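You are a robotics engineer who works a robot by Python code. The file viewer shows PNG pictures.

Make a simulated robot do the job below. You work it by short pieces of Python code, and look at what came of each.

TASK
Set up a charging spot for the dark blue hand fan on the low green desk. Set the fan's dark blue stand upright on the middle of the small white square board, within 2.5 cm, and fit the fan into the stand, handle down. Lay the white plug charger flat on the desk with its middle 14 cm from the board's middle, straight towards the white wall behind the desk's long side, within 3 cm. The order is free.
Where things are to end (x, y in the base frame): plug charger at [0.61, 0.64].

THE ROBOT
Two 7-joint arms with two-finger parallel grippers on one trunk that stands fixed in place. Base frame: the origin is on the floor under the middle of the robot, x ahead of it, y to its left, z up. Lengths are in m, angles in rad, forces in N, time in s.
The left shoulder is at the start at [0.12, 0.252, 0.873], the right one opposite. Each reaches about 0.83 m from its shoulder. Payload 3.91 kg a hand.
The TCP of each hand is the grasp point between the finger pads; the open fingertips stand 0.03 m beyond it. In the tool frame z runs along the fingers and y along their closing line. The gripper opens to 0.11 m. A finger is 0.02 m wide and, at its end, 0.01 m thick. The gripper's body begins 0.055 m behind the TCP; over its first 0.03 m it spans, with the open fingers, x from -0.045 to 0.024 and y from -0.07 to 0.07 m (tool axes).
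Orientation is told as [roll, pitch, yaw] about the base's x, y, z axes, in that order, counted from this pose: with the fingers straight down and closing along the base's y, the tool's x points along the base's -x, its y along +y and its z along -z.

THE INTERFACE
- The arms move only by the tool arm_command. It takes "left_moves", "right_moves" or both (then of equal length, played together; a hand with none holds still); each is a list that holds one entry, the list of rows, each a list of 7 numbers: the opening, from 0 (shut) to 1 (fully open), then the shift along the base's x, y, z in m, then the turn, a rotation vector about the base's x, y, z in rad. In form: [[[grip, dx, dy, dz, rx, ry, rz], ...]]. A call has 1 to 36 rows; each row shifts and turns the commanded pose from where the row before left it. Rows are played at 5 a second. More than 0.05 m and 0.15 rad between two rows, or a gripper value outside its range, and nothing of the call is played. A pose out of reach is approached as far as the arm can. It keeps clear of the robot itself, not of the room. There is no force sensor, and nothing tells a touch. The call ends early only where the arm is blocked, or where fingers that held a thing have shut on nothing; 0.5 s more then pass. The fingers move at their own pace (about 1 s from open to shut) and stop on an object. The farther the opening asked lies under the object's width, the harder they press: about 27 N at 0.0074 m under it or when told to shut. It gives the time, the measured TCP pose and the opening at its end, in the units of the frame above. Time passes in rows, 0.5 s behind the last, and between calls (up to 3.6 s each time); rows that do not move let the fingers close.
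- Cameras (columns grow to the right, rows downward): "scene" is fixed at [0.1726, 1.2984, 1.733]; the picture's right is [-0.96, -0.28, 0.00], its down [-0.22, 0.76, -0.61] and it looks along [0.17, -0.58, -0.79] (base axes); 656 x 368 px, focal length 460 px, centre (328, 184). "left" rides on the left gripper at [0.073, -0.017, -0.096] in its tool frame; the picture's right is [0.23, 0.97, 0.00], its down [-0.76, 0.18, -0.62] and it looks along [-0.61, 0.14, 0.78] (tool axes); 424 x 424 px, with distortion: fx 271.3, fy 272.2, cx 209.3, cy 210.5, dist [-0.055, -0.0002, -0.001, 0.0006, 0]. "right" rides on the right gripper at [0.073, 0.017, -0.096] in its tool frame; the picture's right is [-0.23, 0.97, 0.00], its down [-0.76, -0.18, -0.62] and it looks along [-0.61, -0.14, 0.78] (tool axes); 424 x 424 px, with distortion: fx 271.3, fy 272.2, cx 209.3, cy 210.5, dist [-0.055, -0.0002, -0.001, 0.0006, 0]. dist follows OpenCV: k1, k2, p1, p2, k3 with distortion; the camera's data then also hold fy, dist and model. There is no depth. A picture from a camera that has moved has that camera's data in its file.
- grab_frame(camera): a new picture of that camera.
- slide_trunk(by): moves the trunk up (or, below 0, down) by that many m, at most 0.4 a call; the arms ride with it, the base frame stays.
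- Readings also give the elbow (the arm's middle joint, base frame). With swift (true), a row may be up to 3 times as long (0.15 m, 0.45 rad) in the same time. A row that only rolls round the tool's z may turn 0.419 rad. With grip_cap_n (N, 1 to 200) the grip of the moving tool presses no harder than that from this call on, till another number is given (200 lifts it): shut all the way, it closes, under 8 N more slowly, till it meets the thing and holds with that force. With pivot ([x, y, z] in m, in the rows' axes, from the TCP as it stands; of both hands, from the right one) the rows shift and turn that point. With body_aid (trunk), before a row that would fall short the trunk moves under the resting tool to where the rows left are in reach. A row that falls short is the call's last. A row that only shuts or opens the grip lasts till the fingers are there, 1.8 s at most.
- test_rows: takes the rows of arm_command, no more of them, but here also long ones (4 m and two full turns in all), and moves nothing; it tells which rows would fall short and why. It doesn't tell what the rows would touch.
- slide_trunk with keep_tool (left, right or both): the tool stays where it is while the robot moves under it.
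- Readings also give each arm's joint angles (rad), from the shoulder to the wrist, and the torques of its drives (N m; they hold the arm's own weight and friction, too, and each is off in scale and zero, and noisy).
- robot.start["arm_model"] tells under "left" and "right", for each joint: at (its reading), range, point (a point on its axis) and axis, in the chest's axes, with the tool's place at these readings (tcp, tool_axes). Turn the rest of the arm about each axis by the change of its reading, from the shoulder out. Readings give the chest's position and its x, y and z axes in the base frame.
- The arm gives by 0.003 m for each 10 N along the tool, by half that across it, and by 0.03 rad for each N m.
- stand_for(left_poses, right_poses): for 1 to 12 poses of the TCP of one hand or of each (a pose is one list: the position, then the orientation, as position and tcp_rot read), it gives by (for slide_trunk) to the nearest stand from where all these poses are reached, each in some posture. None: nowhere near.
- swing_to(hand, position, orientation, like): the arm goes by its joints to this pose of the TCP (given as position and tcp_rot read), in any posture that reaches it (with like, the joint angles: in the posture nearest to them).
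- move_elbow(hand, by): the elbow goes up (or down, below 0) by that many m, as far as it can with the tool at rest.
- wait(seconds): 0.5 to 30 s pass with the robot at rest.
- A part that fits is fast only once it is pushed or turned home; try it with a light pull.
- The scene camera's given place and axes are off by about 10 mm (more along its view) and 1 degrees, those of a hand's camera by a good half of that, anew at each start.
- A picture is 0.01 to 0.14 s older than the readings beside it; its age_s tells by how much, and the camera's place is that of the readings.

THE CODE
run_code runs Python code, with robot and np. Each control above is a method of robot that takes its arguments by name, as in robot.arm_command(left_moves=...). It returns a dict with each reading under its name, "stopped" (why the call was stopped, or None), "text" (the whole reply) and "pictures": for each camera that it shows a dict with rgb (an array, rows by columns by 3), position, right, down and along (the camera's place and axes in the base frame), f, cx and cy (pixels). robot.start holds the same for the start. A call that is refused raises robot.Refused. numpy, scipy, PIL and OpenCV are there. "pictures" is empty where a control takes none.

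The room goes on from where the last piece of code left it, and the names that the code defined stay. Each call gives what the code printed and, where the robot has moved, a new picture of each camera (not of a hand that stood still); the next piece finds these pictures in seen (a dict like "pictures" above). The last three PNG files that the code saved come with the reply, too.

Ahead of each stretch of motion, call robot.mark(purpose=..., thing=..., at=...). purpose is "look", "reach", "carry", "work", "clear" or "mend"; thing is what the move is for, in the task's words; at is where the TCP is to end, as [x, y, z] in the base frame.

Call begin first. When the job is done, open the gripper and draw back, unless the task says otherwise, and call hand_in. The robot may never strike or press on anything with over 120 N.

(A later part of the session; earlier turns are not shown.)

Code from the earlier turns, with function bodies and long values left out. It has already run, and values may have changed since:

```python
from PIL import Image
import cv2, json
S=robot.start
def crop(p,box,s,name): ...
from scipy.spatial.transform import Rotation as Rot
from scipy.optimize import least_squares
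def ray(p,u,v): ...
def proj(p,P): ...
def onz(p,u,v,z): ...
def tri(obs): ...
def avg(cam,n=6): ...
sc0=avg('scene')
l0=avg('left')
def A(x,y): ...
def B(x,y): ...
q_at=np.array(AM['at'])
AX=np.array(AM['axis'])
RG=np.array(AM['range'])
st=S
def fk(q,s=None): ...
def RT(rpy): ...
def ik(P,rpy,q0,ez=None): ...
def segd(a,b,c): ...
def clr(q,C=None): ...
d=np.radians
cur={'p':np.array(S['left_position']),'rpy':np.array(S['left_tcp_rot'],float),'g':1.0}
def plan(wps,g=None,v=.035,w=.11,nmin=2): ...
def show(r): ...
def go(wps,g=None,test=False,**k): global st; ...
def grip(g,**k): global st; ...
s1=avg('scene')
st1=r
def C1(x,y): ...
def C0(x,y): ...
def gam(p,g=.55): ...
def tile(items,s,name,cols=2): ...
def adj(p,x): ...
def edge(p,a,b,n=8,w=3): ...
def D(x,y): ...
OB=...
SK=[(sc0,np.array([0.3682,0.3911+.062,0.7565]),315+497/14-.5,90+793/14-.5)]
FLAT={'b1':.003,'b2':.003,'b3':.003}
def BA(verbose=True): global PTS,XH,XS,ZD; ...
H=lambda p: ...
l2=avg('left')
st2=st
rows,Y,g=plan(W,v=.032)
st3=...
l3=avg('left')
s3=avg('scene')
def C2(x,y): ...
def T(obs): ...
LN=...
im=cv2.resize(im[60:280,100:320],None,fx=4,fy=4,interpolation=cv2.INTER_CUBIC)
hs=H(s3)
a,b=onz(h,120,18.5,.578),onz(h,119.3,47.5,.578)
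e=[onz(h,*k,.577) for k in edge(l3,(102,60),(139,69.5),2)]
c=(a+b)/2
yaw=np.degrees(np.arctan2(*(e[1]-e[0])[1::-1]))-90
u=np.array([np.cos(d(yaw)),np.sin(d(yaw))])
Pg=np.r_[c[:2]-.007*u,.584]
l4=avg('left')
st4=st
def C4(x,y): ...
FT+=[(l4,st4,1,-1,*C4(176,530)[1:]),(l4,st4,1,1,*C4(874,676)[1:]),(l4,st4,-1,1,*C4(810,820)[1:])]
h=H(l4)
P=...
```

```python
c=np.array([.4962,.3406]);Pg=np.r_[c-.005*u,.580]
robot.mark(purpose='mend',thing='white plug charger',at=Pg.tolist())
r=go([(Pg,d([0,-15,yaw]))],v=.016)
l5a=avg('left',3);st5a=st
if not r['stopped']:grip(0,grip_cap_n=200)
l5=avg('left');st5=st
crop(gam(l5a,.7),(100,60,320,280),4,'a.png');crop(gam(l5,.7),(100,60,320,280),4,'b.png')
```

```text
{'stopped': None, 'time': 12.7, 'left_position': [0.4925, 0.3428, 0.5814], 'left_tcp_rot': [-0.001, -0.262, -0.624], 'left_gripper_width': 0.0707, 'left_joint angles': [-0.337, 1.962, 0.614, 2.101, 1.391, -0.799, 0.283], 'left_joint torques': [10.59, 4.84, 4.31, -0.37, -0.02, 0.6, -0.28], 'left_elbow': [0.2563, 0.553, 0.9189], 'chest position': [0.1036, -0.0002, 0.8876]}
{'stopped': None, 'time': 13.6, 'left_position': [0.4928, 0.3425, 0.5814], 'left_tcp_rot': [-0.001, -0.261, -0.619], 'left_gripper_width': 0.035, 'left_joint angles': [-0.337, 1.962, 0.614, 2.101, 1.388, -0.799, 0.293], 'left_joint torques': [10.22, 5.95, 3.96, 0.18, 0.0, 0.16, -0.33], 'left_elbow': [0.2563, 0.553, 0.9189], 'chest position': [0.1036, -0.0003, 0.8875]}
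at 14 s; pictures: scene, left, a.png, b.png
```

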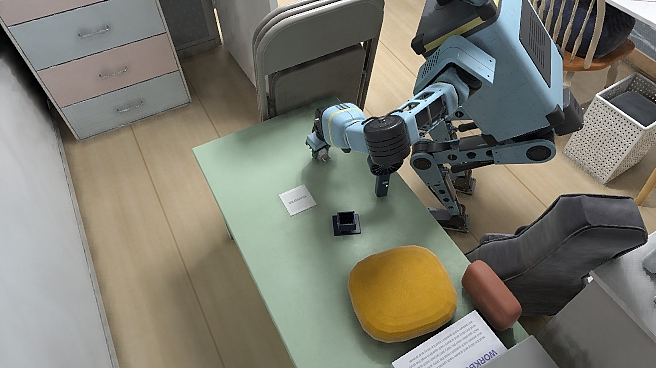

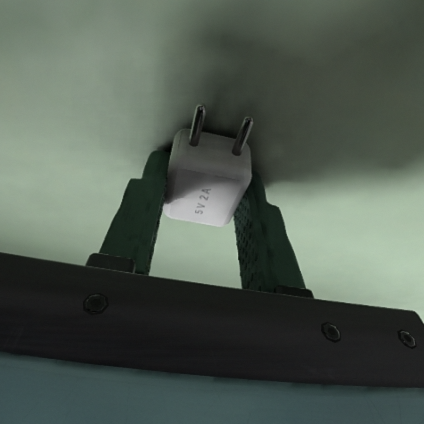

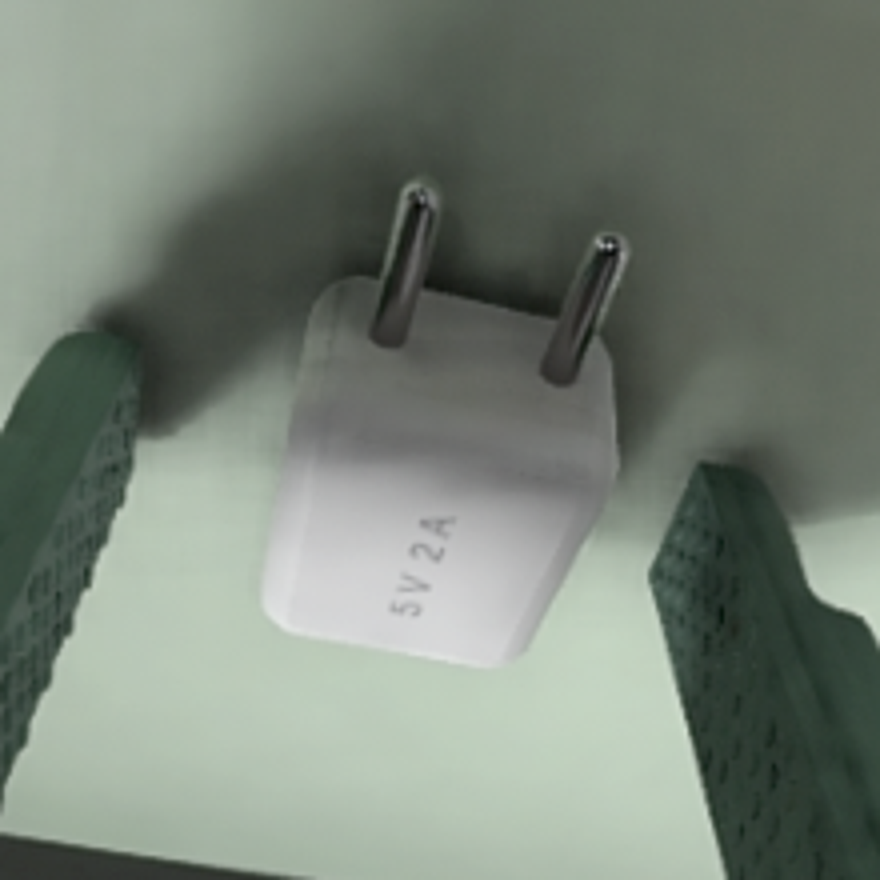

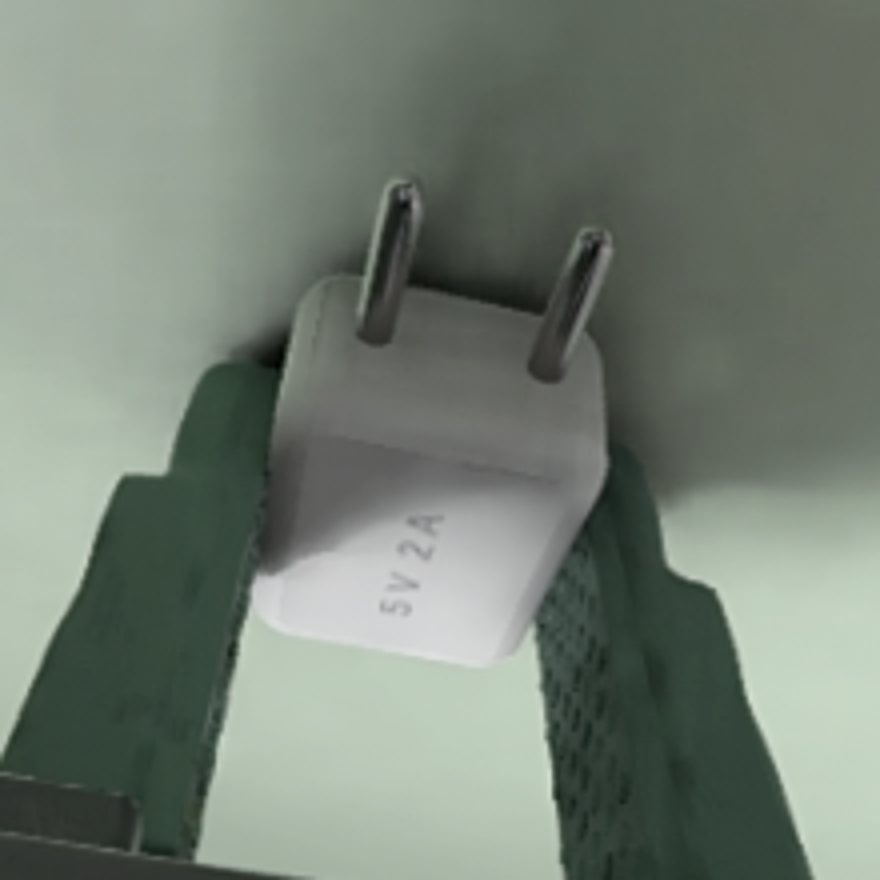

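```python
W=[([.500,.36,.612],d([0,-15,-34])),([.603,.624,.612],d([0,-15,-2])),([.608,.639,.5805],d([0,-15,0]))]
rows,Y,g=plan(W,v=.026);t=robot.test_rows(left_moves=[rows])['text'];print(len(rows),t)
if 'every row' in t:
    robot.mark(purpose='carry',thing='white plug charger',at=[.608,.639,.5805])
    r=go(W,v=.026)
    l6=avg('left');st6=st
    crop(gam(l6,.7),(100,60,320,280),4,'a.png')
```

```text
18 every row is in reach
{'stopped': None, 'time': 17.6, 'left_position': [0.6077, 0.6395, 0.5819], 'left_tcp_rot': [0.0, -0.265, -0.004], 'left_gripper_width': 0.035, 'left_joint angles': [-0.632, 2.054, 0.761, 0.956, 2.145, -0.869, -0.335], 'left_joint torques': [14.29, 2.99, 3.34, -3.45, 0.14, 0.26, -0.34], 'left_elbow': [0.2947, 0.5377, 0.8849], 'chest position': [0.1047, 0.0002, 0.8865]}
at 18 s; pictures: scene, left, a.png
```

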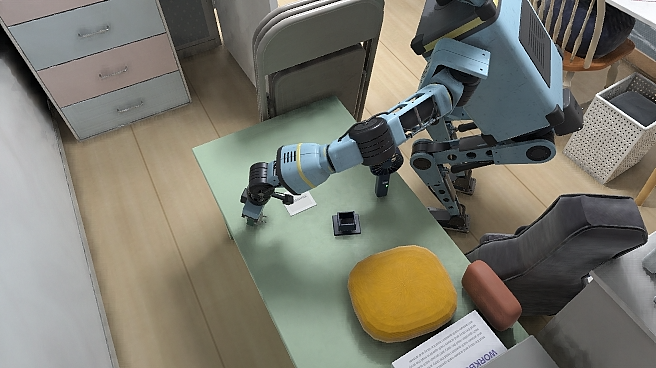

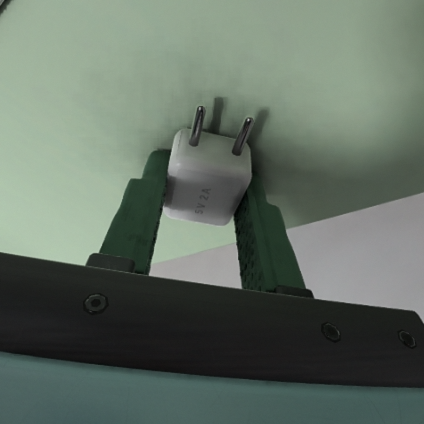

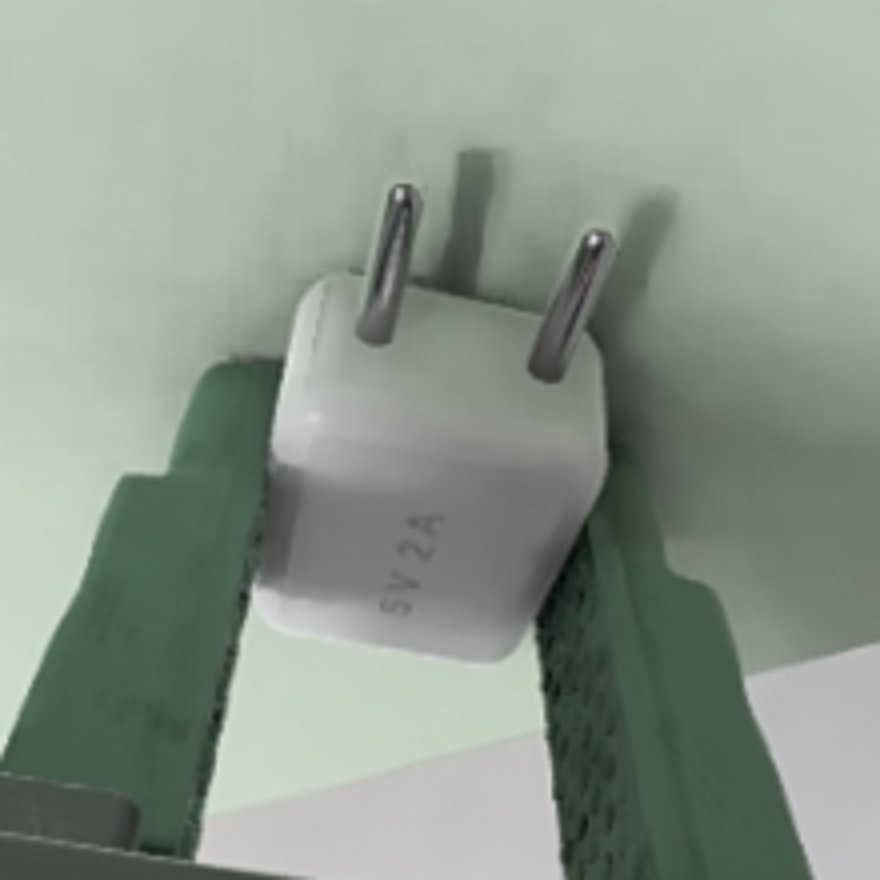

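```python
h0=H(l0);hs=H(s1)
rim=[(250+x/6-.5,y/6-.5) for x,y in[(255,30),(283,150),(335,320),(385,440),(440,515),(490,542),(545,520),(600,440),(640,300),(660,150),(665,30)]]
front=[(320+x/9-.5,130+y/9-.5) for x,y in[(752,265),(735,325),(690,370),(640,397),(505,410),(462,380),(462,330),(510,270),(590,222),(680,205)]]
back=[(320+x/9-.5,130+y/9-.5) for x,y in[(425,262),(465,200),(540,152),(620,132),(680,140)]]
def circ_res(cam,uv,C,th,off,R):
    nn=np.array([-np.sin(th),np.cos(th),0]);t=np.linspace(0,2*np.pi,1500)[:,None]
    Q=proj(cam,C+off*nn+R*(np.cos(t)*[np.cos(th),np.sin(th),0]+np.sin(t)*[0,0,1]))
    out=[]
    for k in uv:
        i=np.argmin(((Q[:-1]-k)**2).sum(1));tt=Q[i+1]-Q[i];e=k-Q[i];out.append((tt[0]*e[1]-tt[1]*e[0])/np.linalg.norm(tt))
    return out
f=lambda x:circ_res(h0,rim,x[:3],x[3],-x[4],x[5])+circ_res(hs,front,x[:3],x[3],x[4],x[5])+circ_res(hs,back,x[:3],x[3],-x[4],x[5])
s=least_squares(f,[.278,.452,.70,d(26),.02,.05]);print(s.x,np.degrees(s.x[3]),s.fun.round(1));FAN=s.x[:3];FX=s.x
print([onz(hs,320+x/9-.5,130+y/9-.5,.55) for x,y in[(520,604),(600,592)]])
print([onz(hs,320+x/9-.5,130+y/9-.5,.555) for x,y in[(108,770),(348,756),(370,927),(128,943)]])
```

```text
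[0.2678 0.441  0.7144 0.5638 0.0165 0.0498] 32.306055036634184 [ 0.3 -0.1 -0.4  0.1  0.2  0.3 -0.3  0.1  0.   0.1  0.   0.3 -0.1 -0.2
 -0.   0.4  0.2  0.2  0.3  0.  -0.3  0.1  0.2  0.3  0.2 -0. ]
[array([0.2738, 0.4538, 0.55  ]), array([0.2482, 0.441 , 0.55  ])]
[array([0.3908, 0.5635, 0.555 ]), array([0.3147, 0.5351, 0.555 ]), array([0.2911, 0.5979, 0.555 ]), array([0.3654, 0.6262, 0.555 ])]
at 18 s; pictures: none, as the robot has not moved
```

```python
robot.mark(purpose='clear',thing='white plug charger',at=[.59,.638,.645])
grip(.6)
W=[([.592,.638,.645],d([0,-15,-3])),([.46,.62,.69],d([0,-12,-38])),([.334,.597,.68],d([0,-10,-69]))]
rows,Y,g=plan(W,g=.72);t=robot.test_rows(left_moves=[rows])['text'];print(len(rows),t)
if 'every row' in t:
    robot.mark(purpose='reach',thing="fan's dark blue stand",at=[.34,.583,.592])
    r=go(W,g=.72)
    l7=avg('left');st7=st;s7=avg('scene')
    crop(gam(l7,.55),(0,0,424,300),3,'a.png')
```

```text
{'stopped': None, 'time': 18.3, 'left_position': [0.6072, 0.64, 0.5818], 'left_tcp_rot': [0.0, -0.265, -0.004], 'left_gripper_width': 0.0655, 'left_joint angles': [-0.632, 2.054, 0.761, 0.956, 2.145, -0.869, -0.337], 'left_joint torques': [14.49, 4.08, 3.14, -2.83, 0.34, 0.05, -0.31], 'left_elbow': [0.2898, 0.5391, 0.8841], 'chest position': [0.1046, 0.0002, 0.8865]}
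16 every row is in reach
{'stopped': None, 'time': 21.9, 'left_position': [0.3331, 0.5983, 0.6785], 'left_tcp_rot': [0.005, -0.179, -1.203], 'left_gripper_width': 0.0786, 'left_joint angles': [-0.173, 1.11, 1.175, 1.876, 1.539, -1.792, -1.285], 'left_joint torques': [3.01, 10.75, 6.09, 1.38, 0.11, -0.1, -0.34], 'left_elbow': [0.0283, 0.5657, 0.7909], 'chest position': [0.1048, 0.0002, 0.8865]}
at 22 s; pictures: scene, left, a.png
```

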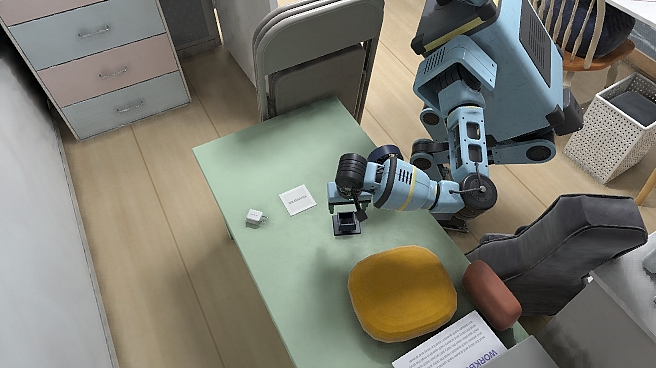

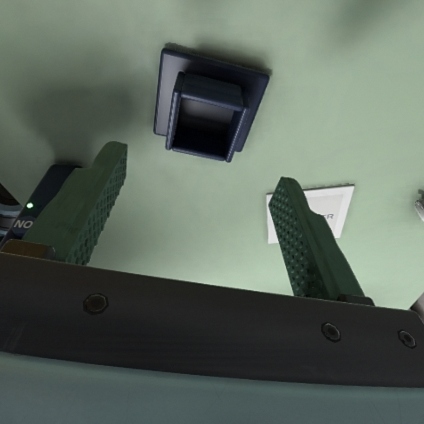

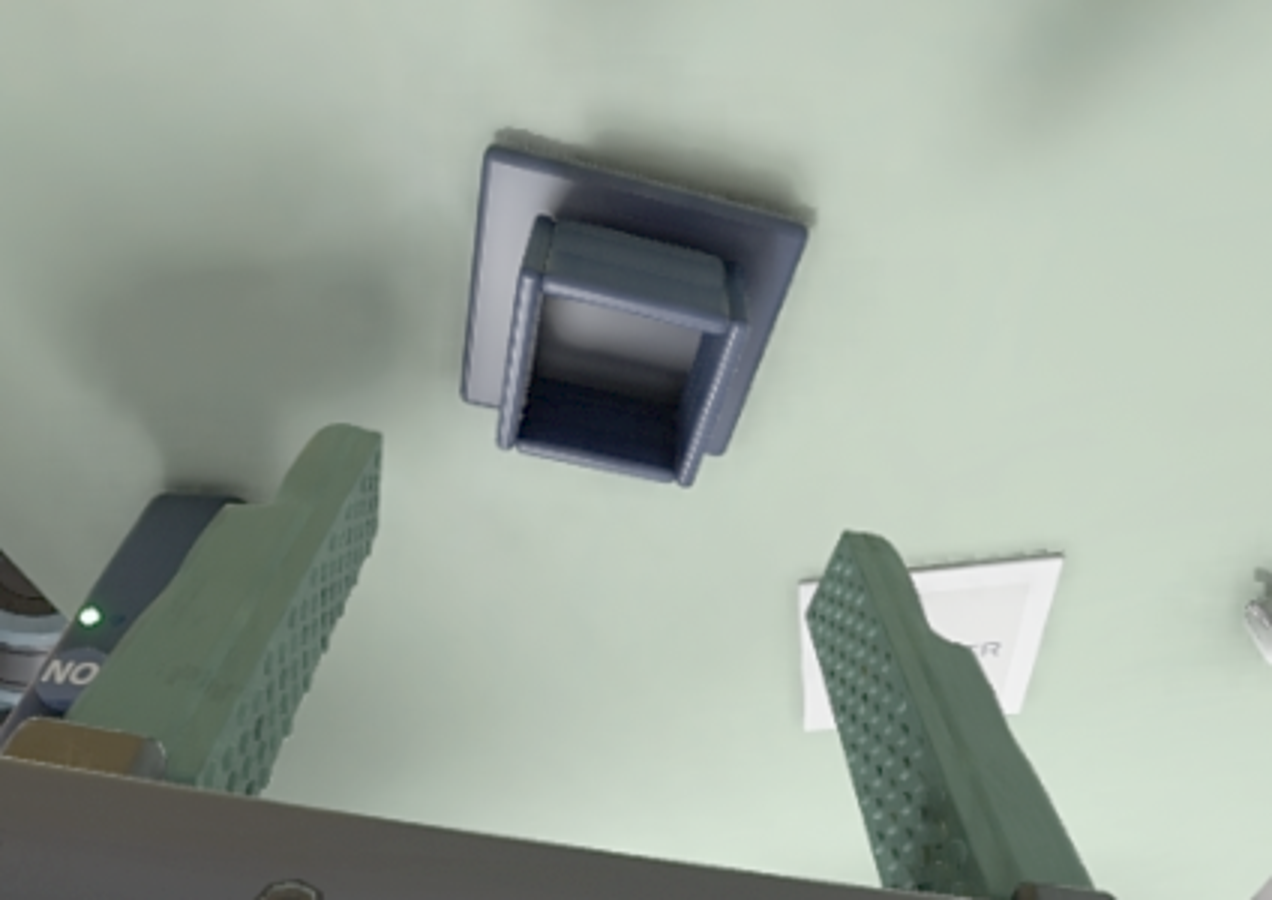

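```python
crop(gam(l7,.5),(145,35,280,170),8,'a.png')
crop(gam(l7,.5),(0,150,100,250),8,'b.png')
def jac(q):
    p,R,_=fk(q);J=np.zeros((6,7))
    for i in range(7):
        e=q.copy();e[i]+=1e-5;p2,R2,_=fk(e);J[:,i]=np.r_[p2-p,Rot.from_matrix(R2@R.T).as_rotvec()]/1e-5
    return p,R,J
def sim(q,Y,Wt=np.ones(7)):
    out=[q]
    for a,b in zip(Y,Y[1:]):
        for f in(.5,1,1):
            y=a+(b-a)*f;p,R,J=jac(q);e=np.r_[y[:3]-p,Rot.from_matrix(RT(y[3:])@R.T).as_rotvec()]
            q=q+Wt*(np.linalg.pinv(J*Wt)@e)
        out.append(q)
    return np.array(out)
def pose(s):return np.r_[s['left_position'],s['left_tcp_rot']]
def Q(s):return np.array(s['left_joint angles'])
for a,b in[(S,st1),(st1,st2),(st2,st3),(st3,st4),(st4,st5),(st5,st6),(st6,st7)]:
    qs=sim(Q(a),np.linspace(pose(a),pose(b),12));print(qs[-1].round(2),Q(b),fk(qs[-1])[2][3,2].round(3),b['left_elbow'][2])
```

```text
[-0.1   2.35  0.62  2.22  1.8  -0.64 -0.06] [-0.105  2.349  0.621  2.222  1.794 -0.637 -0.056] 1.018 1.0192
[-0.34  2.54  0.58  2.14  1.44 -0.45  0.3 ] [-0.497  2.381  0.806  2.138  1.395 -0.656  0.244] 0.984 0.9339
[-0.18  1.88  0.72  1.97  1.65 -0.94  0.03] [-0.188  1.878  0.723  1.965  1.646 -0.937  0.033] 0.927 0.9272
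[-0.19  1.84  0.66  2.17  1.49 -0.99  0.2 ] [-0.178  1.843  0.649  2.168  1.489 -0.981  0.197] 0.918 0.9215
[-0.34  1.96  0.63  2.1   1.39 -0.81  0.29] [-0.337  1.962  0.614  2.101  1.388 -0.799  0.293] 0.917 0.9189
[-0.63  2.05  0.77  0.96  2.13 -0.87 -0.33] [-0.632  2.054  0.761  0.956  2.145 -0.869 -0.335] 0.885 0.8849
[-0.16  1.11  1.17  1.88  1.54 -1.8  -1.29] [-0.173  1.11   1.175  1.876  1.539 -1.792 -1.285] 0.787 0.7909
at 22 s; pictures: a.png, b.png
```

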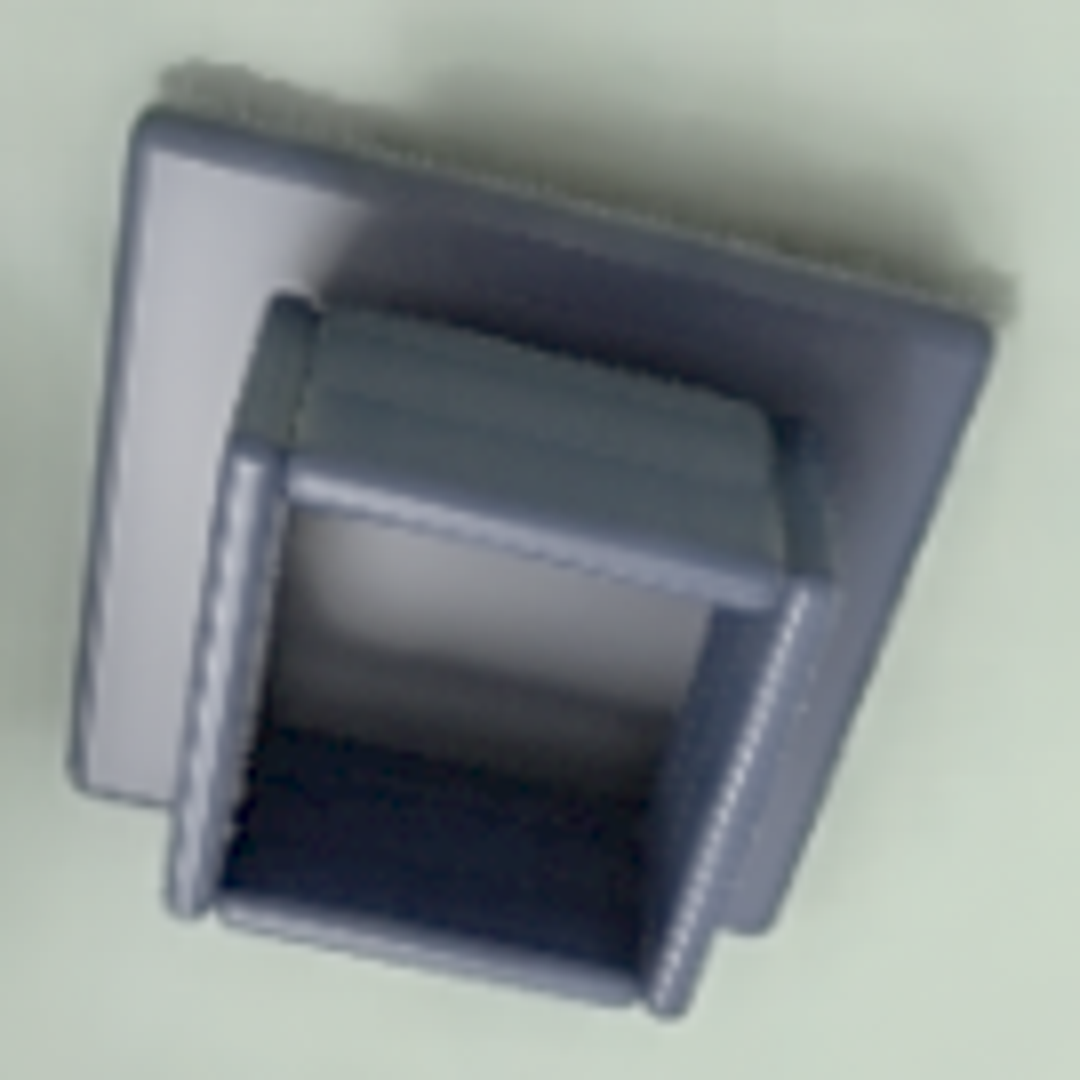

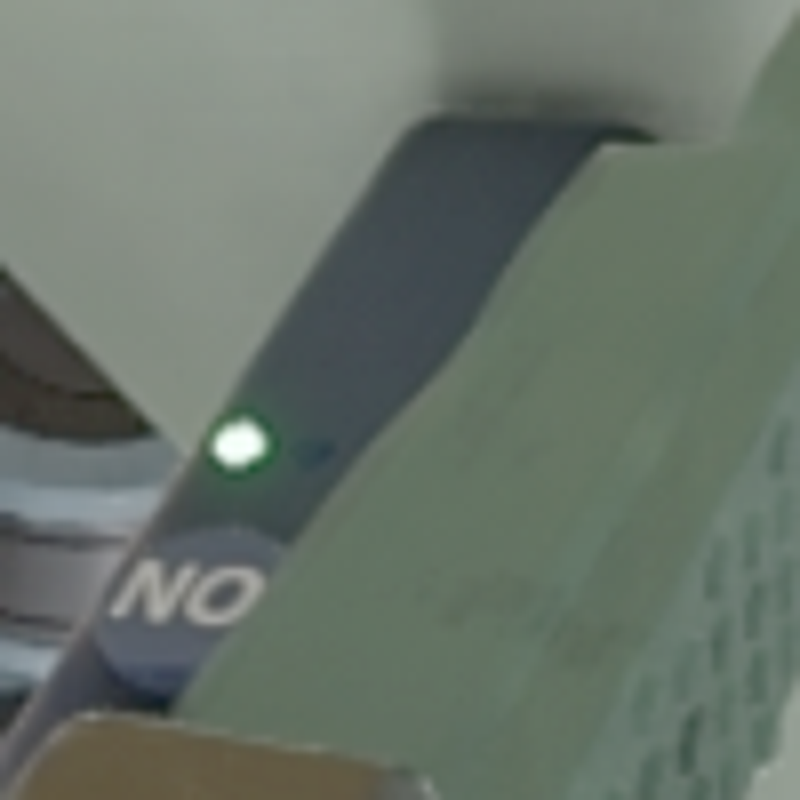

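```python
def C7(x,y):return (l7,145+x/8-.5,35+y/8-.5)
def E0(x,y):return (l0,250+x/6-.5,y/6-.5)
def F0(x,y):return (sc0,320+x/9-.5,130+y/9-.5)
def G7(x,y):return (l7,x/3-.5,y/3-.5)
OB['s1']=[C7(668,1000),E0(655,790),F0(163,740)];OB['s2']=[C7(192,897),E0(703,540),F0(308,732)];OB['s3']=[C7(255,468),E0(947,510),F0(316,846)];OB['s4']=[C7(803,597),E0(880,767),F0(170,852)]
OB['b3']+=[G7(798,582)];OB['b1']+=[G7(804,731)];OB['b2']+=[G7(1020,713)];OB['b4']=[G7(1064,555),A(246,757)];FLAT['b4']=.003
OB['led']=[(l7,240/8-.5,150+443/8-.5),F0(602,501)];OB['on']=[(l7,187/8-.5,150+595/8-.5),F0(587,472)]
OB['sb']=[A(493,755),E0(512,805),C7(768,935)]
for nm,a in[('A2',(437,525)),('two2',(426,552)),('five2',(404,607))]:OB[nm]+=[(l5a,100+a[0]/4-.5,60+a[1]/4-.5)]
FT+=[(l7,st7,1,-1,*G7(383,433)[1:]),(l7,st7,1,1,*G7(845,529)[1:]),(l7,st7,-1,1,*G7(806,615)[1:])]
LN+=[('far',l6,edge(l6,(295,227),(418,194),8))]
def BA(verbose=True):
    global XH,XS,ZD,PTS,XP
    names=list(OB);pics={id(o[0]):o[0] for k in names for o in OB[k] if 'dist' in o[0]};pics.update({id(l[1]):l[1] for l in LN if 'dist' in l[1]});ids=list(pics);o2=20+3*len(names)
    x0=np.r_[XH,XS,.55,d(45),.407,.963,-.346,.01,.03,0,np.concatenate([T(OB[k])[0] for k in names]),np.zeros(6*len(ids))]
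    LD=[np.array([np.linalg.solve(np.array([p['right'],p['down'],p['along']]).T,ray(p,*k)[1]) for k in e]) for nm,p,e in LN]
    def f(x):
        cache={}
        def cam(p,own=True):
            if (id(p),own) not in cache:
                xx=x[:6] if 'dist' in p else x[6:12]
                if own and id(p) in ids:j=o2+6*ids.index(id(p));xx=xx+x[j:j+6]
                cache[id(p),own]=adj(p,xx)
            return cache[id(p),own]
        r=list(x[:3]/.008)+list(x[3:6]/.004)+list(x[6:9]/.014)+list(x[9:12]/np.array([.008,.008,.015]))+list(x[o2:]/np.tile([.0015]*3+[.0004]*3,len(ids)))
        z,th=x[12:14];u=np.array([np.cos(th),np.sin(th),0]);v=np.array([-np.sin(th),np.cos(th),0])
        L={'near':(u*x[14],v),'far':(u*x[15],v),'short':(v*x[16],u)}
        for (nm,p,e),ld in zip(LN,LD):
            c=cam(p);a,t=L[nm];nn=np.cross(a+[0,0,z]-c['position'],t);nn/=np.linalg.norm(nn)
            r+=list(ld@np.array([c['right'],c['down'],c['along']])@nn*c['f']/1.)
        r+=[(x[17]-.01)/.001,(x[18]-.03)/.0015,x[19]/.0007]
        for p,s,sx,sy,uu,vv in FT:
            P=np.array(s['left_position'])+RT(s['left_tcp_rot'])@[sx*x[17],sy*(s['left_gripper_width']/2+x[19]),x[18]]
            r+=list((proj(cam(p,False),P)[0]-[uu,vv])/1.)
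        for p,P,uu,vv in SK:r+=list((proj(cam(p),P)[0]-[uu,vv])/.8)
        for i,k in enumerate(names):
            P=x[20+3*i:23+3*i]
            for p,uu,vv in OB[k]:r+=list((proj(cam(p),P)[0]-[uu,vv])/.6)
            if k in FLAT:r.append((P[2]-z-FLAT[k])/.0015)
        return np.array(r)
    s=least_squares(f,x0,loss='soft_l1',x_scale=.01,max_nfev=25);x=s.x;sd=np.sqrt(np.diag(np.linalg.inv(s.jac.T@s.jac)))
    XH,XS,ZD=x[:6],x[6:12],x[12];PTS={k:x[20+3*i:23+3*i] for i,k in enumerate(names)};XP={k:x[o2+6*j:o2+6*j+6] for j,k in enumerate(ids)}
    print('cost',s.cost,len(s.fun),'max',np.abs(s.fun).max(),'\nXH',XH,sd[:6],'\nXS',XS,'\ndesk',x[12:17],sd[12],'finger',x[17:20])
    if verbose:
        for k in names:print(k,PTS[k])
BA()
H=lambda p:adj(p,XH+XP.get(id(p),0) if 'dist' in p else XS)
h=H(l7);zs=np.mean([PTS['s%d'%i][2] for i in(1,2,3,4)])
P=np.array([onz(h,*OB['s%d'%i][0][1:],zs) for i in(1,2,3,4)]);E=P-np.roll(P,-1,0);print(P.mean(0),np.linalg.norm(E,axis=1),np.degrees(np.arctan2(E[:,1],E[:,0]))%90)
for z in(.554,.556,.558):
    Pb=np.array([onz(h,*C7(*a)[1:],z) for a in[(768,938),(65,792),(135,125),(995,345)]]);E=Pb-np.roll(Pb,-1,0);print(Pb.mean(0),np.linalg.norm(E,axis=1),np.degrees(np.arctan2(E[:,1],E[:,0]))%90)
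print('handle',[onz(h,x/8-.5,150+y/8-.5,ZD+.002) for x,y in[(412,118),(650,128)]])
```

```text
cost 29.850035154862812 319 max 3.4383655607625445 
XH [ 0.0065  0.0075 -0.0004  0.0021 -0.0002  0.0001] [0.0029 0.0026 0.0016 0.0005 0.001  0.0012] 
XS [-0.0095 -0.012  -0.0007  0.0043  0.0035  0.0037] 
desk [ 0.5497  0.7871  0.406   0.9624 -0.3487] 0.0016529089508603427 finger [0.0098 0.0294 0.001 ]
tip1 [0.4686 0.1921 0.5671]
tip2 [0.4857 0.2001 0.5669]
root1 [0.4779 0.1747 0.5631]
root2 [0.4935 0.1842 0.5662]
A [0.4918 0.1667 0.5772]
two [0.4934 0.163  0.5779]
b1 [0.509  0.4753 0.5535]
b2 [0.5717 0.5388 0.5537]
b3 [0.4458 0.5386 0.5522]
sb [0.3885 0.5659 0.5539]
s1 [0.369  0.572  0.5874]
s2 [0.3254 0.5552 0.5873]
s3 [0.3096 0.5952 0.5874]
s4 [0.353  0.6122 0.5875]
A2 [0.4899 0.3459 0.5718]
two2 [0.4939 0.3428 0.5717]
five2 [0.5031 0.3359 0.5715]
b4 [0.5086 0.6024 0.553 ]
led [0.2497 0.4507 0.6108]
on [0.2543 0.4592 0.6349]
[0.3392 0.5837 0.5874] [0.047  0.0428 0.0465 0.0433] [20.8272 21.392  21.4499 22.1291]
[0.3394 0.5828 0.554 ] [0.08   0.0689 0.0794 0.0684] [21.7242 20.9252 21.3638 21.4227]
[0.3389 0.5837 0.556 ] [0.0792 0.0683 0.0786 0.0678] [21.7242 20.9252 21.3638 21.4227]
[0.3384 0.5846 0.558 ] [0.0784 0.0676 0.0779 0.0671] [21.7242 20.9252 21.3638 21.4227]
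handle [array([0.2451, 0.4427, 0.5517]), array([0.2712, 0.4592, 0.5517])]
at 22 s; pictures: none, as the robot has not moved
```

```python
def simseq(q,seq):
    sv=dict(cur)
    for nm,W in seq:
        rows,Y,g=plan(W);qs=sim(q,Y);q=qs[-1]
        cl=np.min([clr(k) for k in qs],0);lim=np.minimum(qs-RG[:,0],RG[:,1]-qs).min(0)
        print(nm,q.round(2),'elbow',fk(q)[2][3].round(3),'clr',cl,'lim',lim.min().round(2),lim.argmin())
        cur.update(p=Y[-1,:3],rpy=Y[-1,3:])
    cur.update(sv)
seq=[('stand',[([.338,.5865,.59],d([0,-10,-68.6]))]),('board',[([.345,.588,.62],d([0,-10,-68])),([.50,.545,.622],d([0,-10,-47])),([.508,.541,.593],d([0,-10,-45]))]),
('overfan',[([.50,.545,.68],d([0,-10,-55])),([.42,.51,.80],d([0,-15,-110])),([.31,.467,.83],d([0,-15,-148]))]),('fan',[([.274,.445,.74],d([0,-15,-148]))]),('ins',[([.285,.45,.80],d([0,-15,-148])),([.515,.545,.80],d([0,-15,-135]))])]
simseq(Q(st),seq);print()
q1,e=ik(cur['p'],cur['rpy'],Q(st),.87);print(q1,fk(q1)[2][3]);simseq(q1,seq)
```

```text
stand [-0.19  1.09  0.93  1.86  1.45 -1.55 -1.3 ] elbow [0.023 0.558 0.779] clr [0.173 0.119 0.118] lim 0.22 5
board [-0.25  1.76  0.61  1.6   1.79 -1.04 -0.69] elbow [0.199 0.576 0.895] clr [0.144 0.119 0.12 ] lim 0.4 5
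overfan [ 0.31  1.38  1.05  2.13  2.07 -2.29 -1.91] elbow [0.118 0.584 0.834] clr [0.144 0.137 0.071] lim -0.28 5
fan [ 0.23  1.11  0.99  2.37  1.87 -2.26 -1.94] elbow [0.073 0.562 0.756] clr [ 0.141  0.108 -0.028] lim -0.28 5
ins [-0.05  1.98  0.79  1.26  2.04 -1.79 -2.34] elbow [0.243 0.549 0.964] clr [ 0.141  0.108 -0.028] lim -0.28 5

[-0.7785  1.1738  1.5239  1.8785  1.7203 -1.5262 -1.2963] [0.0189 0.5707 0.8667]
stand [-0.83  1.22  1.28  1.86  1.66 -1.24 -1.29] elbow [0.033 0.575 0.864] clr [0.192 0.131 0.117] lim 0.32 0
board [-0.85  1.69  1.31  1.6   1.67 -1.16 -0.67] elbow [0.188 0.579 0.864] clr [0.131 0.125 0.12 ] lim 0.31 0
overfan [-0.42  1.41  1.69  2.13  2.08 -2.17 -1.99] elbow [0.096 0.585 0.867] clr [0.131 0.125 0.071] lim -0.16 5
fan [-0.51  1.21  1.52  2.37  1.91 -1.95 -2.05] elbow [0.036 0.574 0.844] clr [ 0.169  0.143 -0.028] lim -0.16 5
ins [-0.55  1.9   1.54  1.26  1.79 -1.99 -2.26] elbow [0.251 0.557 0.909] clr [ 0.138  0.143 -0.028] lim -0.09 5
at 22 s; pictures: none, as the robot has not moved
```

```python
Pg=np.array([.3385,.586,.5895])
robot.mark(purpose='reach',thing="fan's dark blue stand",at=Pg.tolist())
r=go([(Pg,d([0,-10,-68.6]))],v=.02)
l8a=avg('left',3);st8a=st
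if not r['stopped']:grip(0)
l8=avg('left');st8=st
crop(gam(l8a,.5),(90,40,330,280),4,'a.png');crop(gam(l8,.5),(90,40,330,280),4,'b.png')
```

```text
{'stopped': None, 'time': 23.3, 'left_position': [0.3388, 0.5863, 0.5891], 'left_tcp_rot': [0.001, -0.178, -1.199], 'left_gripper_width': 0.0786, 'left_joint angles': [-0.173, 1.08, 0.916, 1.864, 1.447, -1.55, -1.302], 'left_joint torques': [2.74, 10.21, 5.73, 2.18, 0.08, 0.1, -0.29], 'left_elbow': [0.0231, 0.5525, 0.7765], 'chest position': [0.1049, 0.0004, 0.8866]}
{'stopped': None, 'time': 24.4, 'left_position': [0.3394, 0.5854, 0.5902], 'left_tcp_rot': [-0.005, -0.18, -1.2], 'left_gripper_width': 0.0516, 'left_joint angles': [-0.171, 1.084, 0.915, 1.861, 1.45, -1.553, -1.302], 'left_joint torques': [2.23, 10.08, 5.73, 1.55, 0.08, -0.02, -0.23], 'left_elbow': [0.0232, 0.5555, 0.7757], 'chest position': [0.1047, 0.0003, 0.8866]}
at 24 s; pictures: scene, left, a.png, b.png
```

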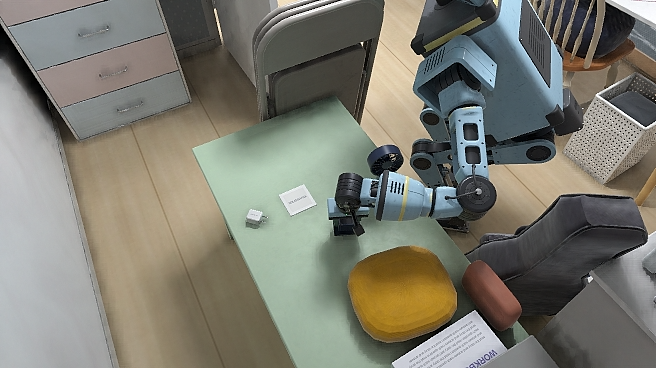

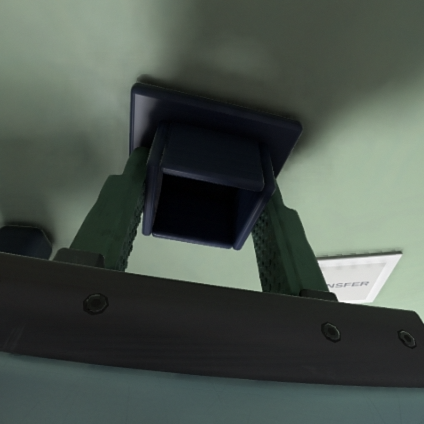

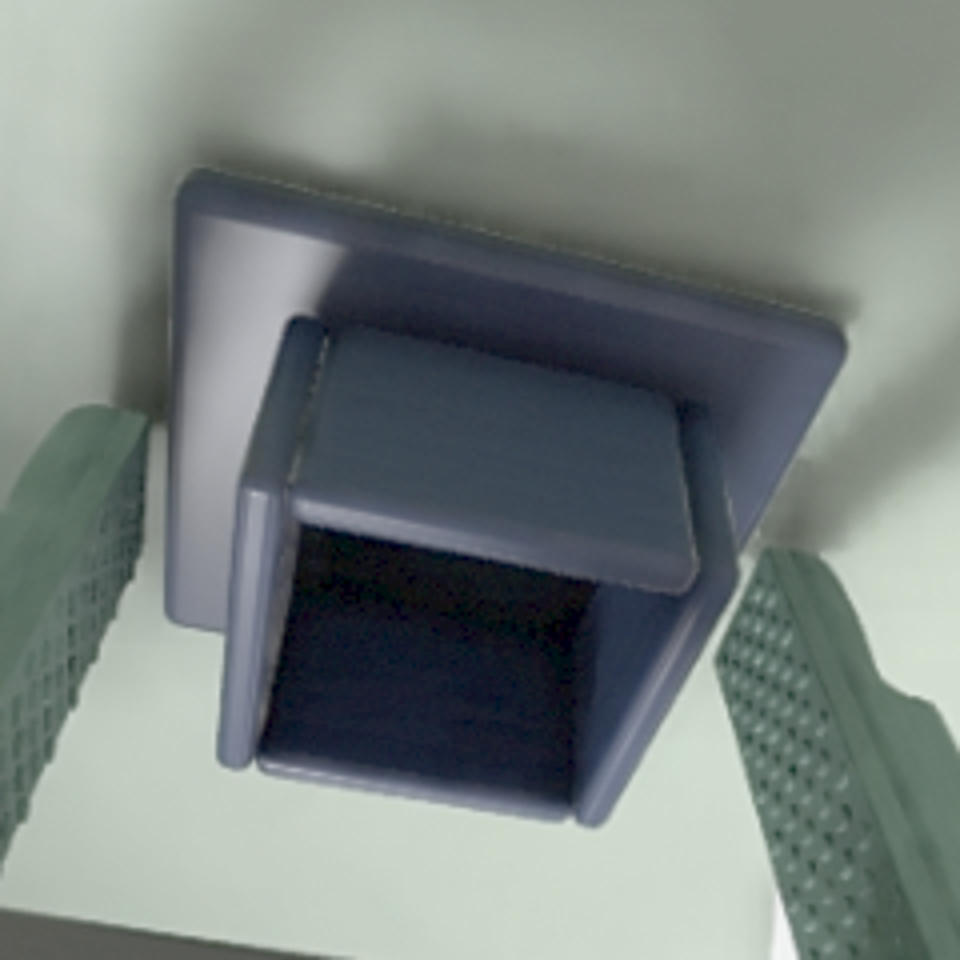

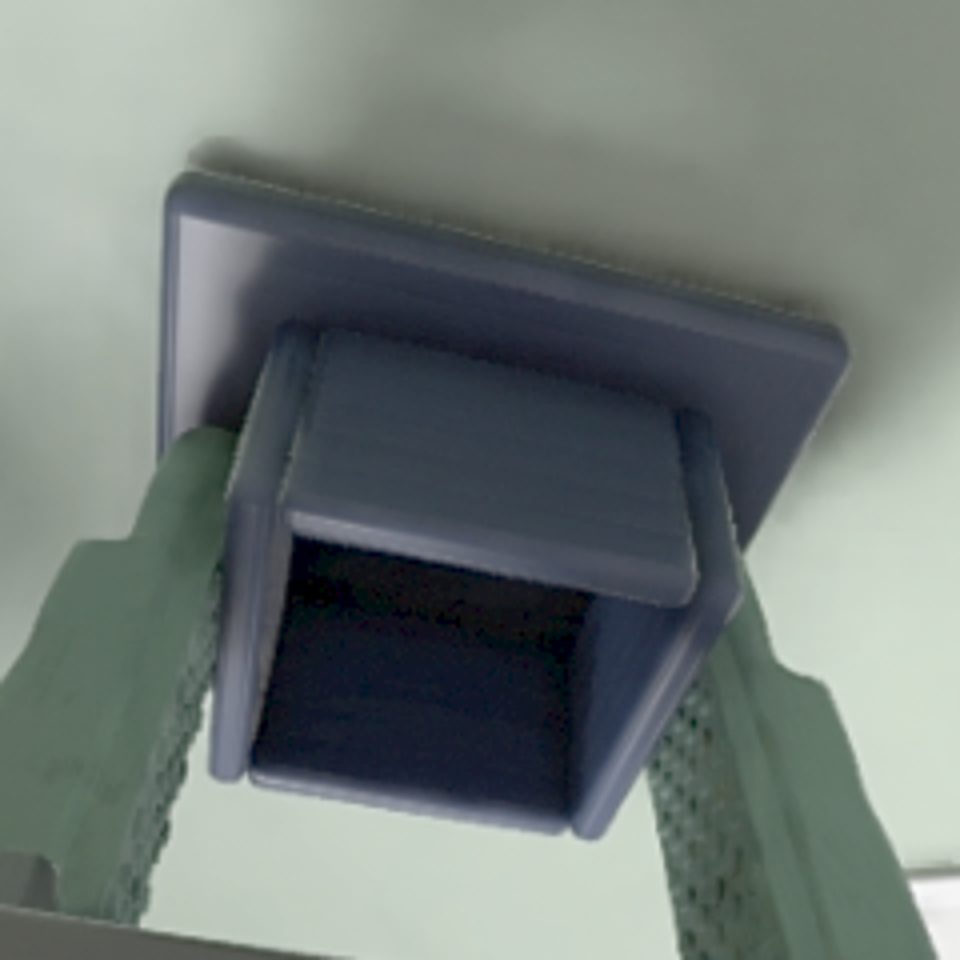

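```python
def K8(p,x,y):return (p,90+x/4-.5,40+y/4-.5)
MS=np.array([[.0234,-.0215,.0375],[-.0234,-.0215,.0375],[-.0234,.0215,.0375],[.0234,.0215,.0375],[-.038,.0325,.006],[.038,.0325,.006]])
def pnp(p,uv,M,x0,flat=False):
    h=H(p)
    f=lambda x:np.r_[(proj(h,x[:3]+Rot.from_euler('xyz',x[3:]).apply(M))-np.array(uv)).ravel(),x[3:5]*(1e4 if flat else 0)]
    s=least_squares(f,x0);print(s.x[:3],np.degrees(s.x[3:]),np.abs(s.fun).max().round(2));return s.x
xa=pnp(l8a,[K8(0,*a)[1:] for a in[(592,815),(236,757),(259,503),(718,590),(193,218),(828,365)]],MS,[.339,.584,.55,0,0,d(21)])
xb=pnp(l8,[K8(0,*a)[1:] for a in[(590,828),(227,770),(249,514),(720,605),(181,222),(830,373)]],MS,[.339,.584,.55,0,0,d(21)])
tile([(gam(l8a,.45),(0,200,80,280)),(gam(l8,.45),(0,200,80,280)),(gam(l8a,1),(330,235,410,315)),(gam(l8,1),(330,235,410,315))],7,'a.png')
```

```text
[0.3401 0.5812 0.548 ] [ 0.199   0.0291 21.6268] 1.54
[0.3402 0.582  0.5513] [ 0.375   0.5594 21.4403] 1.81
at 24 s; pictures: a.png
```

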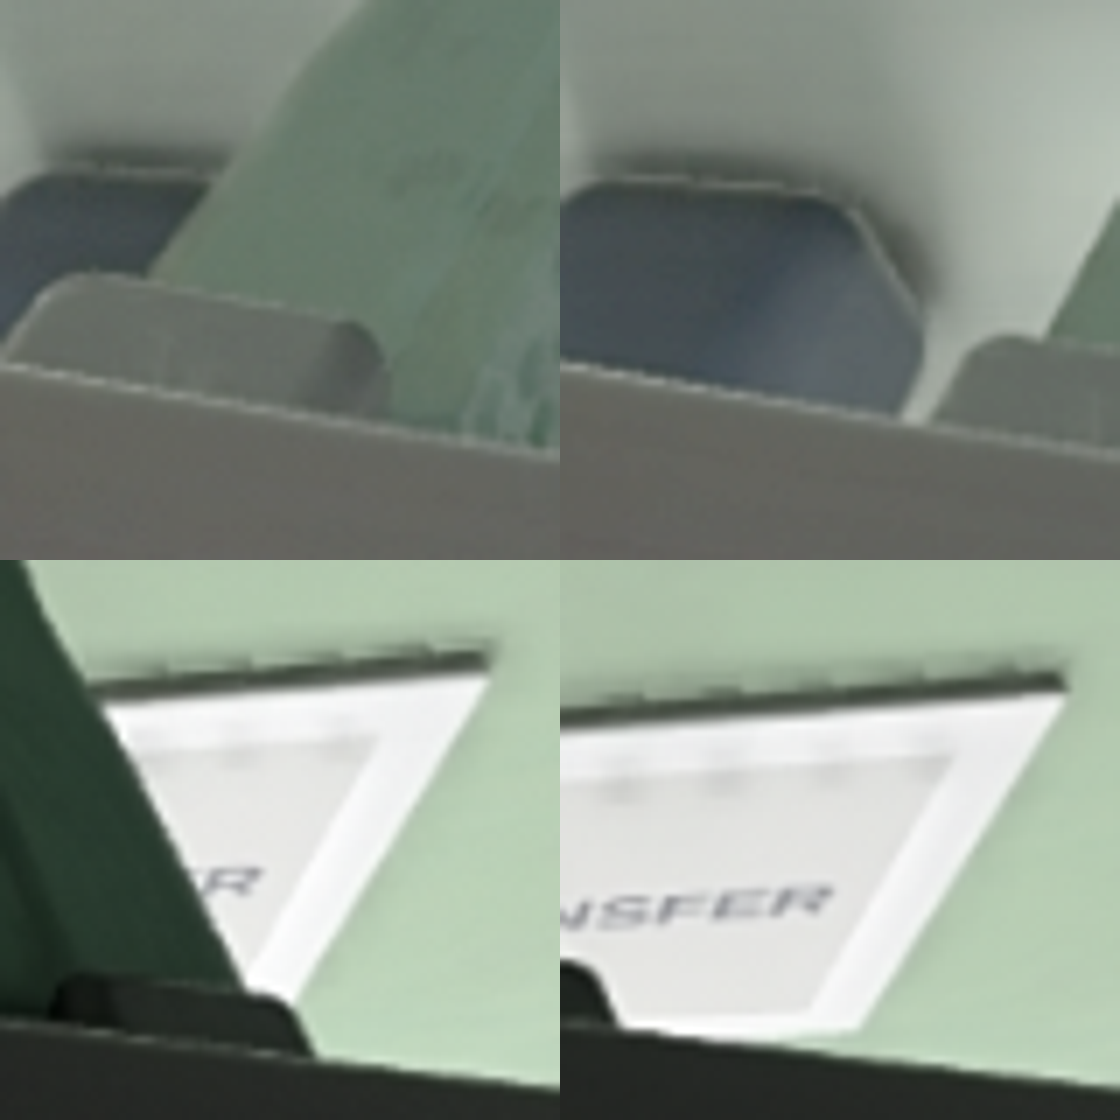

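```python
print('handle',np.array([onz(H(l8),x/7-.5,200+y/7-.5,.5515) for x,y in[(15,183),(282,198),(368,335)]]))
W=[([.35,.587,.618],d([0,-10,-67.5])),([.496,.545,.62],d([0,-10,-46])),([.507,.5415,.5885],d([0,-10,-45]))]
rows,Y,g=plan(W,v=.022);t=robot.test_rows(left_moves=[rows])['text'];print(len(rows),t);simseq(Q(st),[('b',W)])
if 'every row' in t:
    robot.mark(purpose='carry',thing="fan's dark blue stand",at=[.507,.5415,.5885])
    r=go(W,v=.022)
    l9=avg('left');st9=st
    crop(gam(l9,.6),(90,40,330,280),4,'a.png')
```

```text
handle [[0.2477 0.4405 0.5515]
 [0.2737 0.4575 0.5515]
 [0.2868 0.4349 0.5515]]
13 every row is in reach
b [-0.24  1.76  0.58  1.6   1.8  -1.02 -0.7 ] elbow [0.2   0.576 0.897] clr [0.145 0.118 0.121] lim 0.41 5
{'stopped': None, 'time': 27.5, 'left_position': [0.5081, 0.5412, 0.5937], 'left_tcp_rot': [0.003, -0.179, -0.789], 'left_gripper_width': 0.0516, 'left_joint angles': [-0.211, 1.766, 0.553, 1.597, 1.808, -1.019, -0.707], 'left_joint torques': [8.03, 8.15, 2.7, -0.5, 0.09, 0.34, -0.22], 'left_elbow': [0.2011, 0.5733, 0.8996], 'chest position': [0.1047, -0.0012, 0.8864]}
at 27 s; pictures: scene, left, a.png
```

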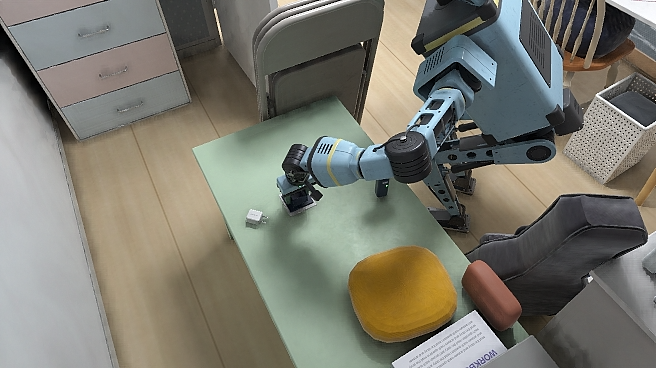

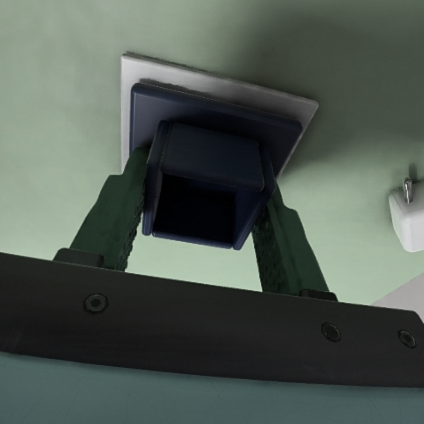

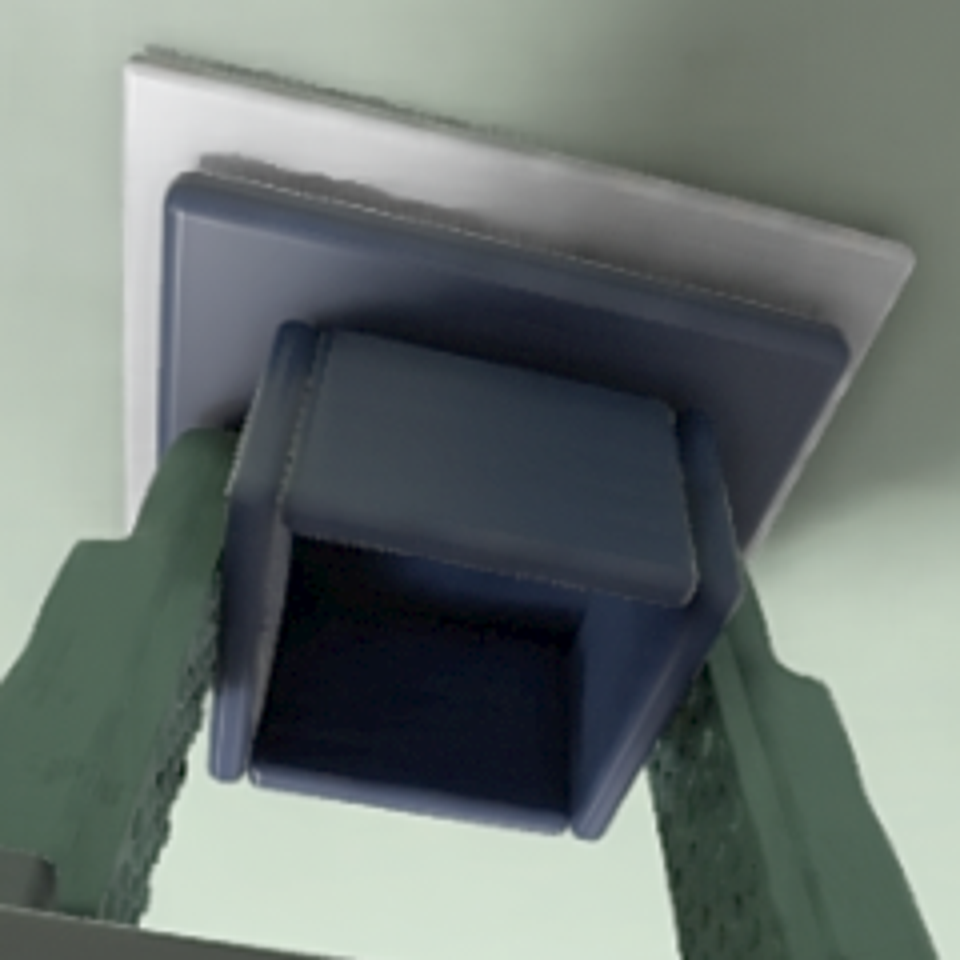

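```python
g=robot.grab_frame(camera='left');print(g['text'][:600]);l9=avg('left',3)
xc=pnp(l9,[K8(0,*a)[1:] for a in[(590,828),(227,770),(249,514),(720,605),(181,222),(830,373)]],MS,[.51,.54,.55,0,0,d(45)])
for z in(.549,.551,.553,.555):
    a,b=onz(H(l9),*K8(0,123,63)[1:],z),onz(H(l9),*K8(0,917,259)[1:],z);print(z,a,b,np.linalg.norm(a-b))
for k,o in(('b3',K8(l9,123,63)),('b4',K8(l9,917,259))):print(T(OB[k]+[o]),T([OB[k][-1 if k=='b3' else 0],o]))
print(l9['position'],r['pictures'].get('left',{}).get('position'))
```

```text
taken
[0.5096 0.5388 0.5553] [ 0.3961  0.158  44.9814] 1.81
0.549 [0.4464 0.5355 0.549 ] [0.5122 0.6018 0.549 ] 0.09344365038372927
0.551 [0.4462 0.5364 0.551 ] [0.511  0.6017 0.551 ] 0.09194648582335045
0.553 [0.446  0.5373 0.553 ] [0.5097 0.6015 0.553 ] 0.09044932126297173
0.555 [0.4458 0.5382 0.555 ] [0.5085 0.6014 0.555 ] 0.08895215670259297
(array([0.4458, 0.5383, 0.5525]), [0.0009, 0.0008, 0.0007, 0.0011]) (array([0.4464, 0.537 , 0.5508]), [0.0007, 0.0007])
(array([0.5088, 0.602 , 0.553 ]), [0.0004, 0.0007, 0.0009]) (array([0.511 , 0.6016, 0.5509]), [0.0, 0.0])
[0.4332 0.5914 0.6741] None
at 27 s; pictures: none, as the robot has not moved
```

```python
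def axes(q,s):
    R=np.array(s['chest axes']).T;out=[]
    for i in range(7):
        out.append(R@AX[i]);R=R@Rot.from_rotvec(AX[i]*(q[i]-q_at[i])).as_matrix()
    return np.array(out)
def reg(s):
    q=Q(s);p,R,pts=fk(q,s);ax=axes(q,s)
    cols=[]
    for P,k in[(pts[3],3),(pts[4],4),(pts[5],5),(p,7)]:
        cols.append([np.cross(ax[i],P-pts[i])[2] if i<k else 0 for i in range(7)])
    return np.array(cols).T
free=[S,st1,st2,st3,st4,st5a,st7,st8a,st8]
Am=np.vstack([reg(s) for s in free]);bm=np.concatenate([s['left_joint torques'] for s in free]);mm=np.linalg.lstsq(Am,bm,rcond=None)[0];print(mm)
def fz(s):
    e=np.array(s['left_joint torques'])-reg(s)@mm;j=reg(s)[:,3];return e.round(2),round(-(e@j)/(j@j),1)
for s in free+[st5,st6,st9]:print(fz(s))
```

```text
[-4.9812 48.7261  2.1685  0.7419]
(array([ 0.73,  0.27, -1.49, -1.09,  0.04, -0.02, -0.32]), np.float64(-0.2))
(array([ 0.62,  0.31, -1.39, -0.76, -0.08,  0.36, -0.23]), np.float64(0.5))
(array([ 0.73,  0.29, -1.13, -0.25, -0.03,  0.2 , -0.28]), np.float64(0.3))
(array([ 2.06, -0.49, -1.11, -0.94,  0.01,  0.17, -0.29]), np.float64(-1.4))
(array([ 1.47, -0.31, -1.34, -0.16, -0.07,  0.16, -0.26]), np.float64(-0.3))
(array([-0.21, -0.51, -1.85, -0.07, -0.01,  0.57, -0.28]), np.float64(2.7))
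(array([ 1.91,  0.62, -0.78, -0.16,  0.09, -0.11, -0.34]), np.float64(-1.5))
(array([ 1.73,  0.33, -1.24,  0.48,  0.06,  0.09, -0.29]), np.float64(-0.5))
(array([ 1.17,  0.16, -1.24, -0.14,  0.06, -0.03, -0.23]), np.float64(0.6))
(array([-0.58,  0.6 , -2.2 ,  0.48,  0.01,  0.13, -0.33]), np.float64(3.6))
(array([ 1.3 , -0.13, -0.81, -0.41,  0.13,  0.22, -0.34]), np.float64(-1.5))
(array([-1.17, -1.02, -3.81,  0.7 ,  0.08,  0.32, -0.22]), np.float64(6.5))
at 27 s; pictures: none, as the robot has not moved
```

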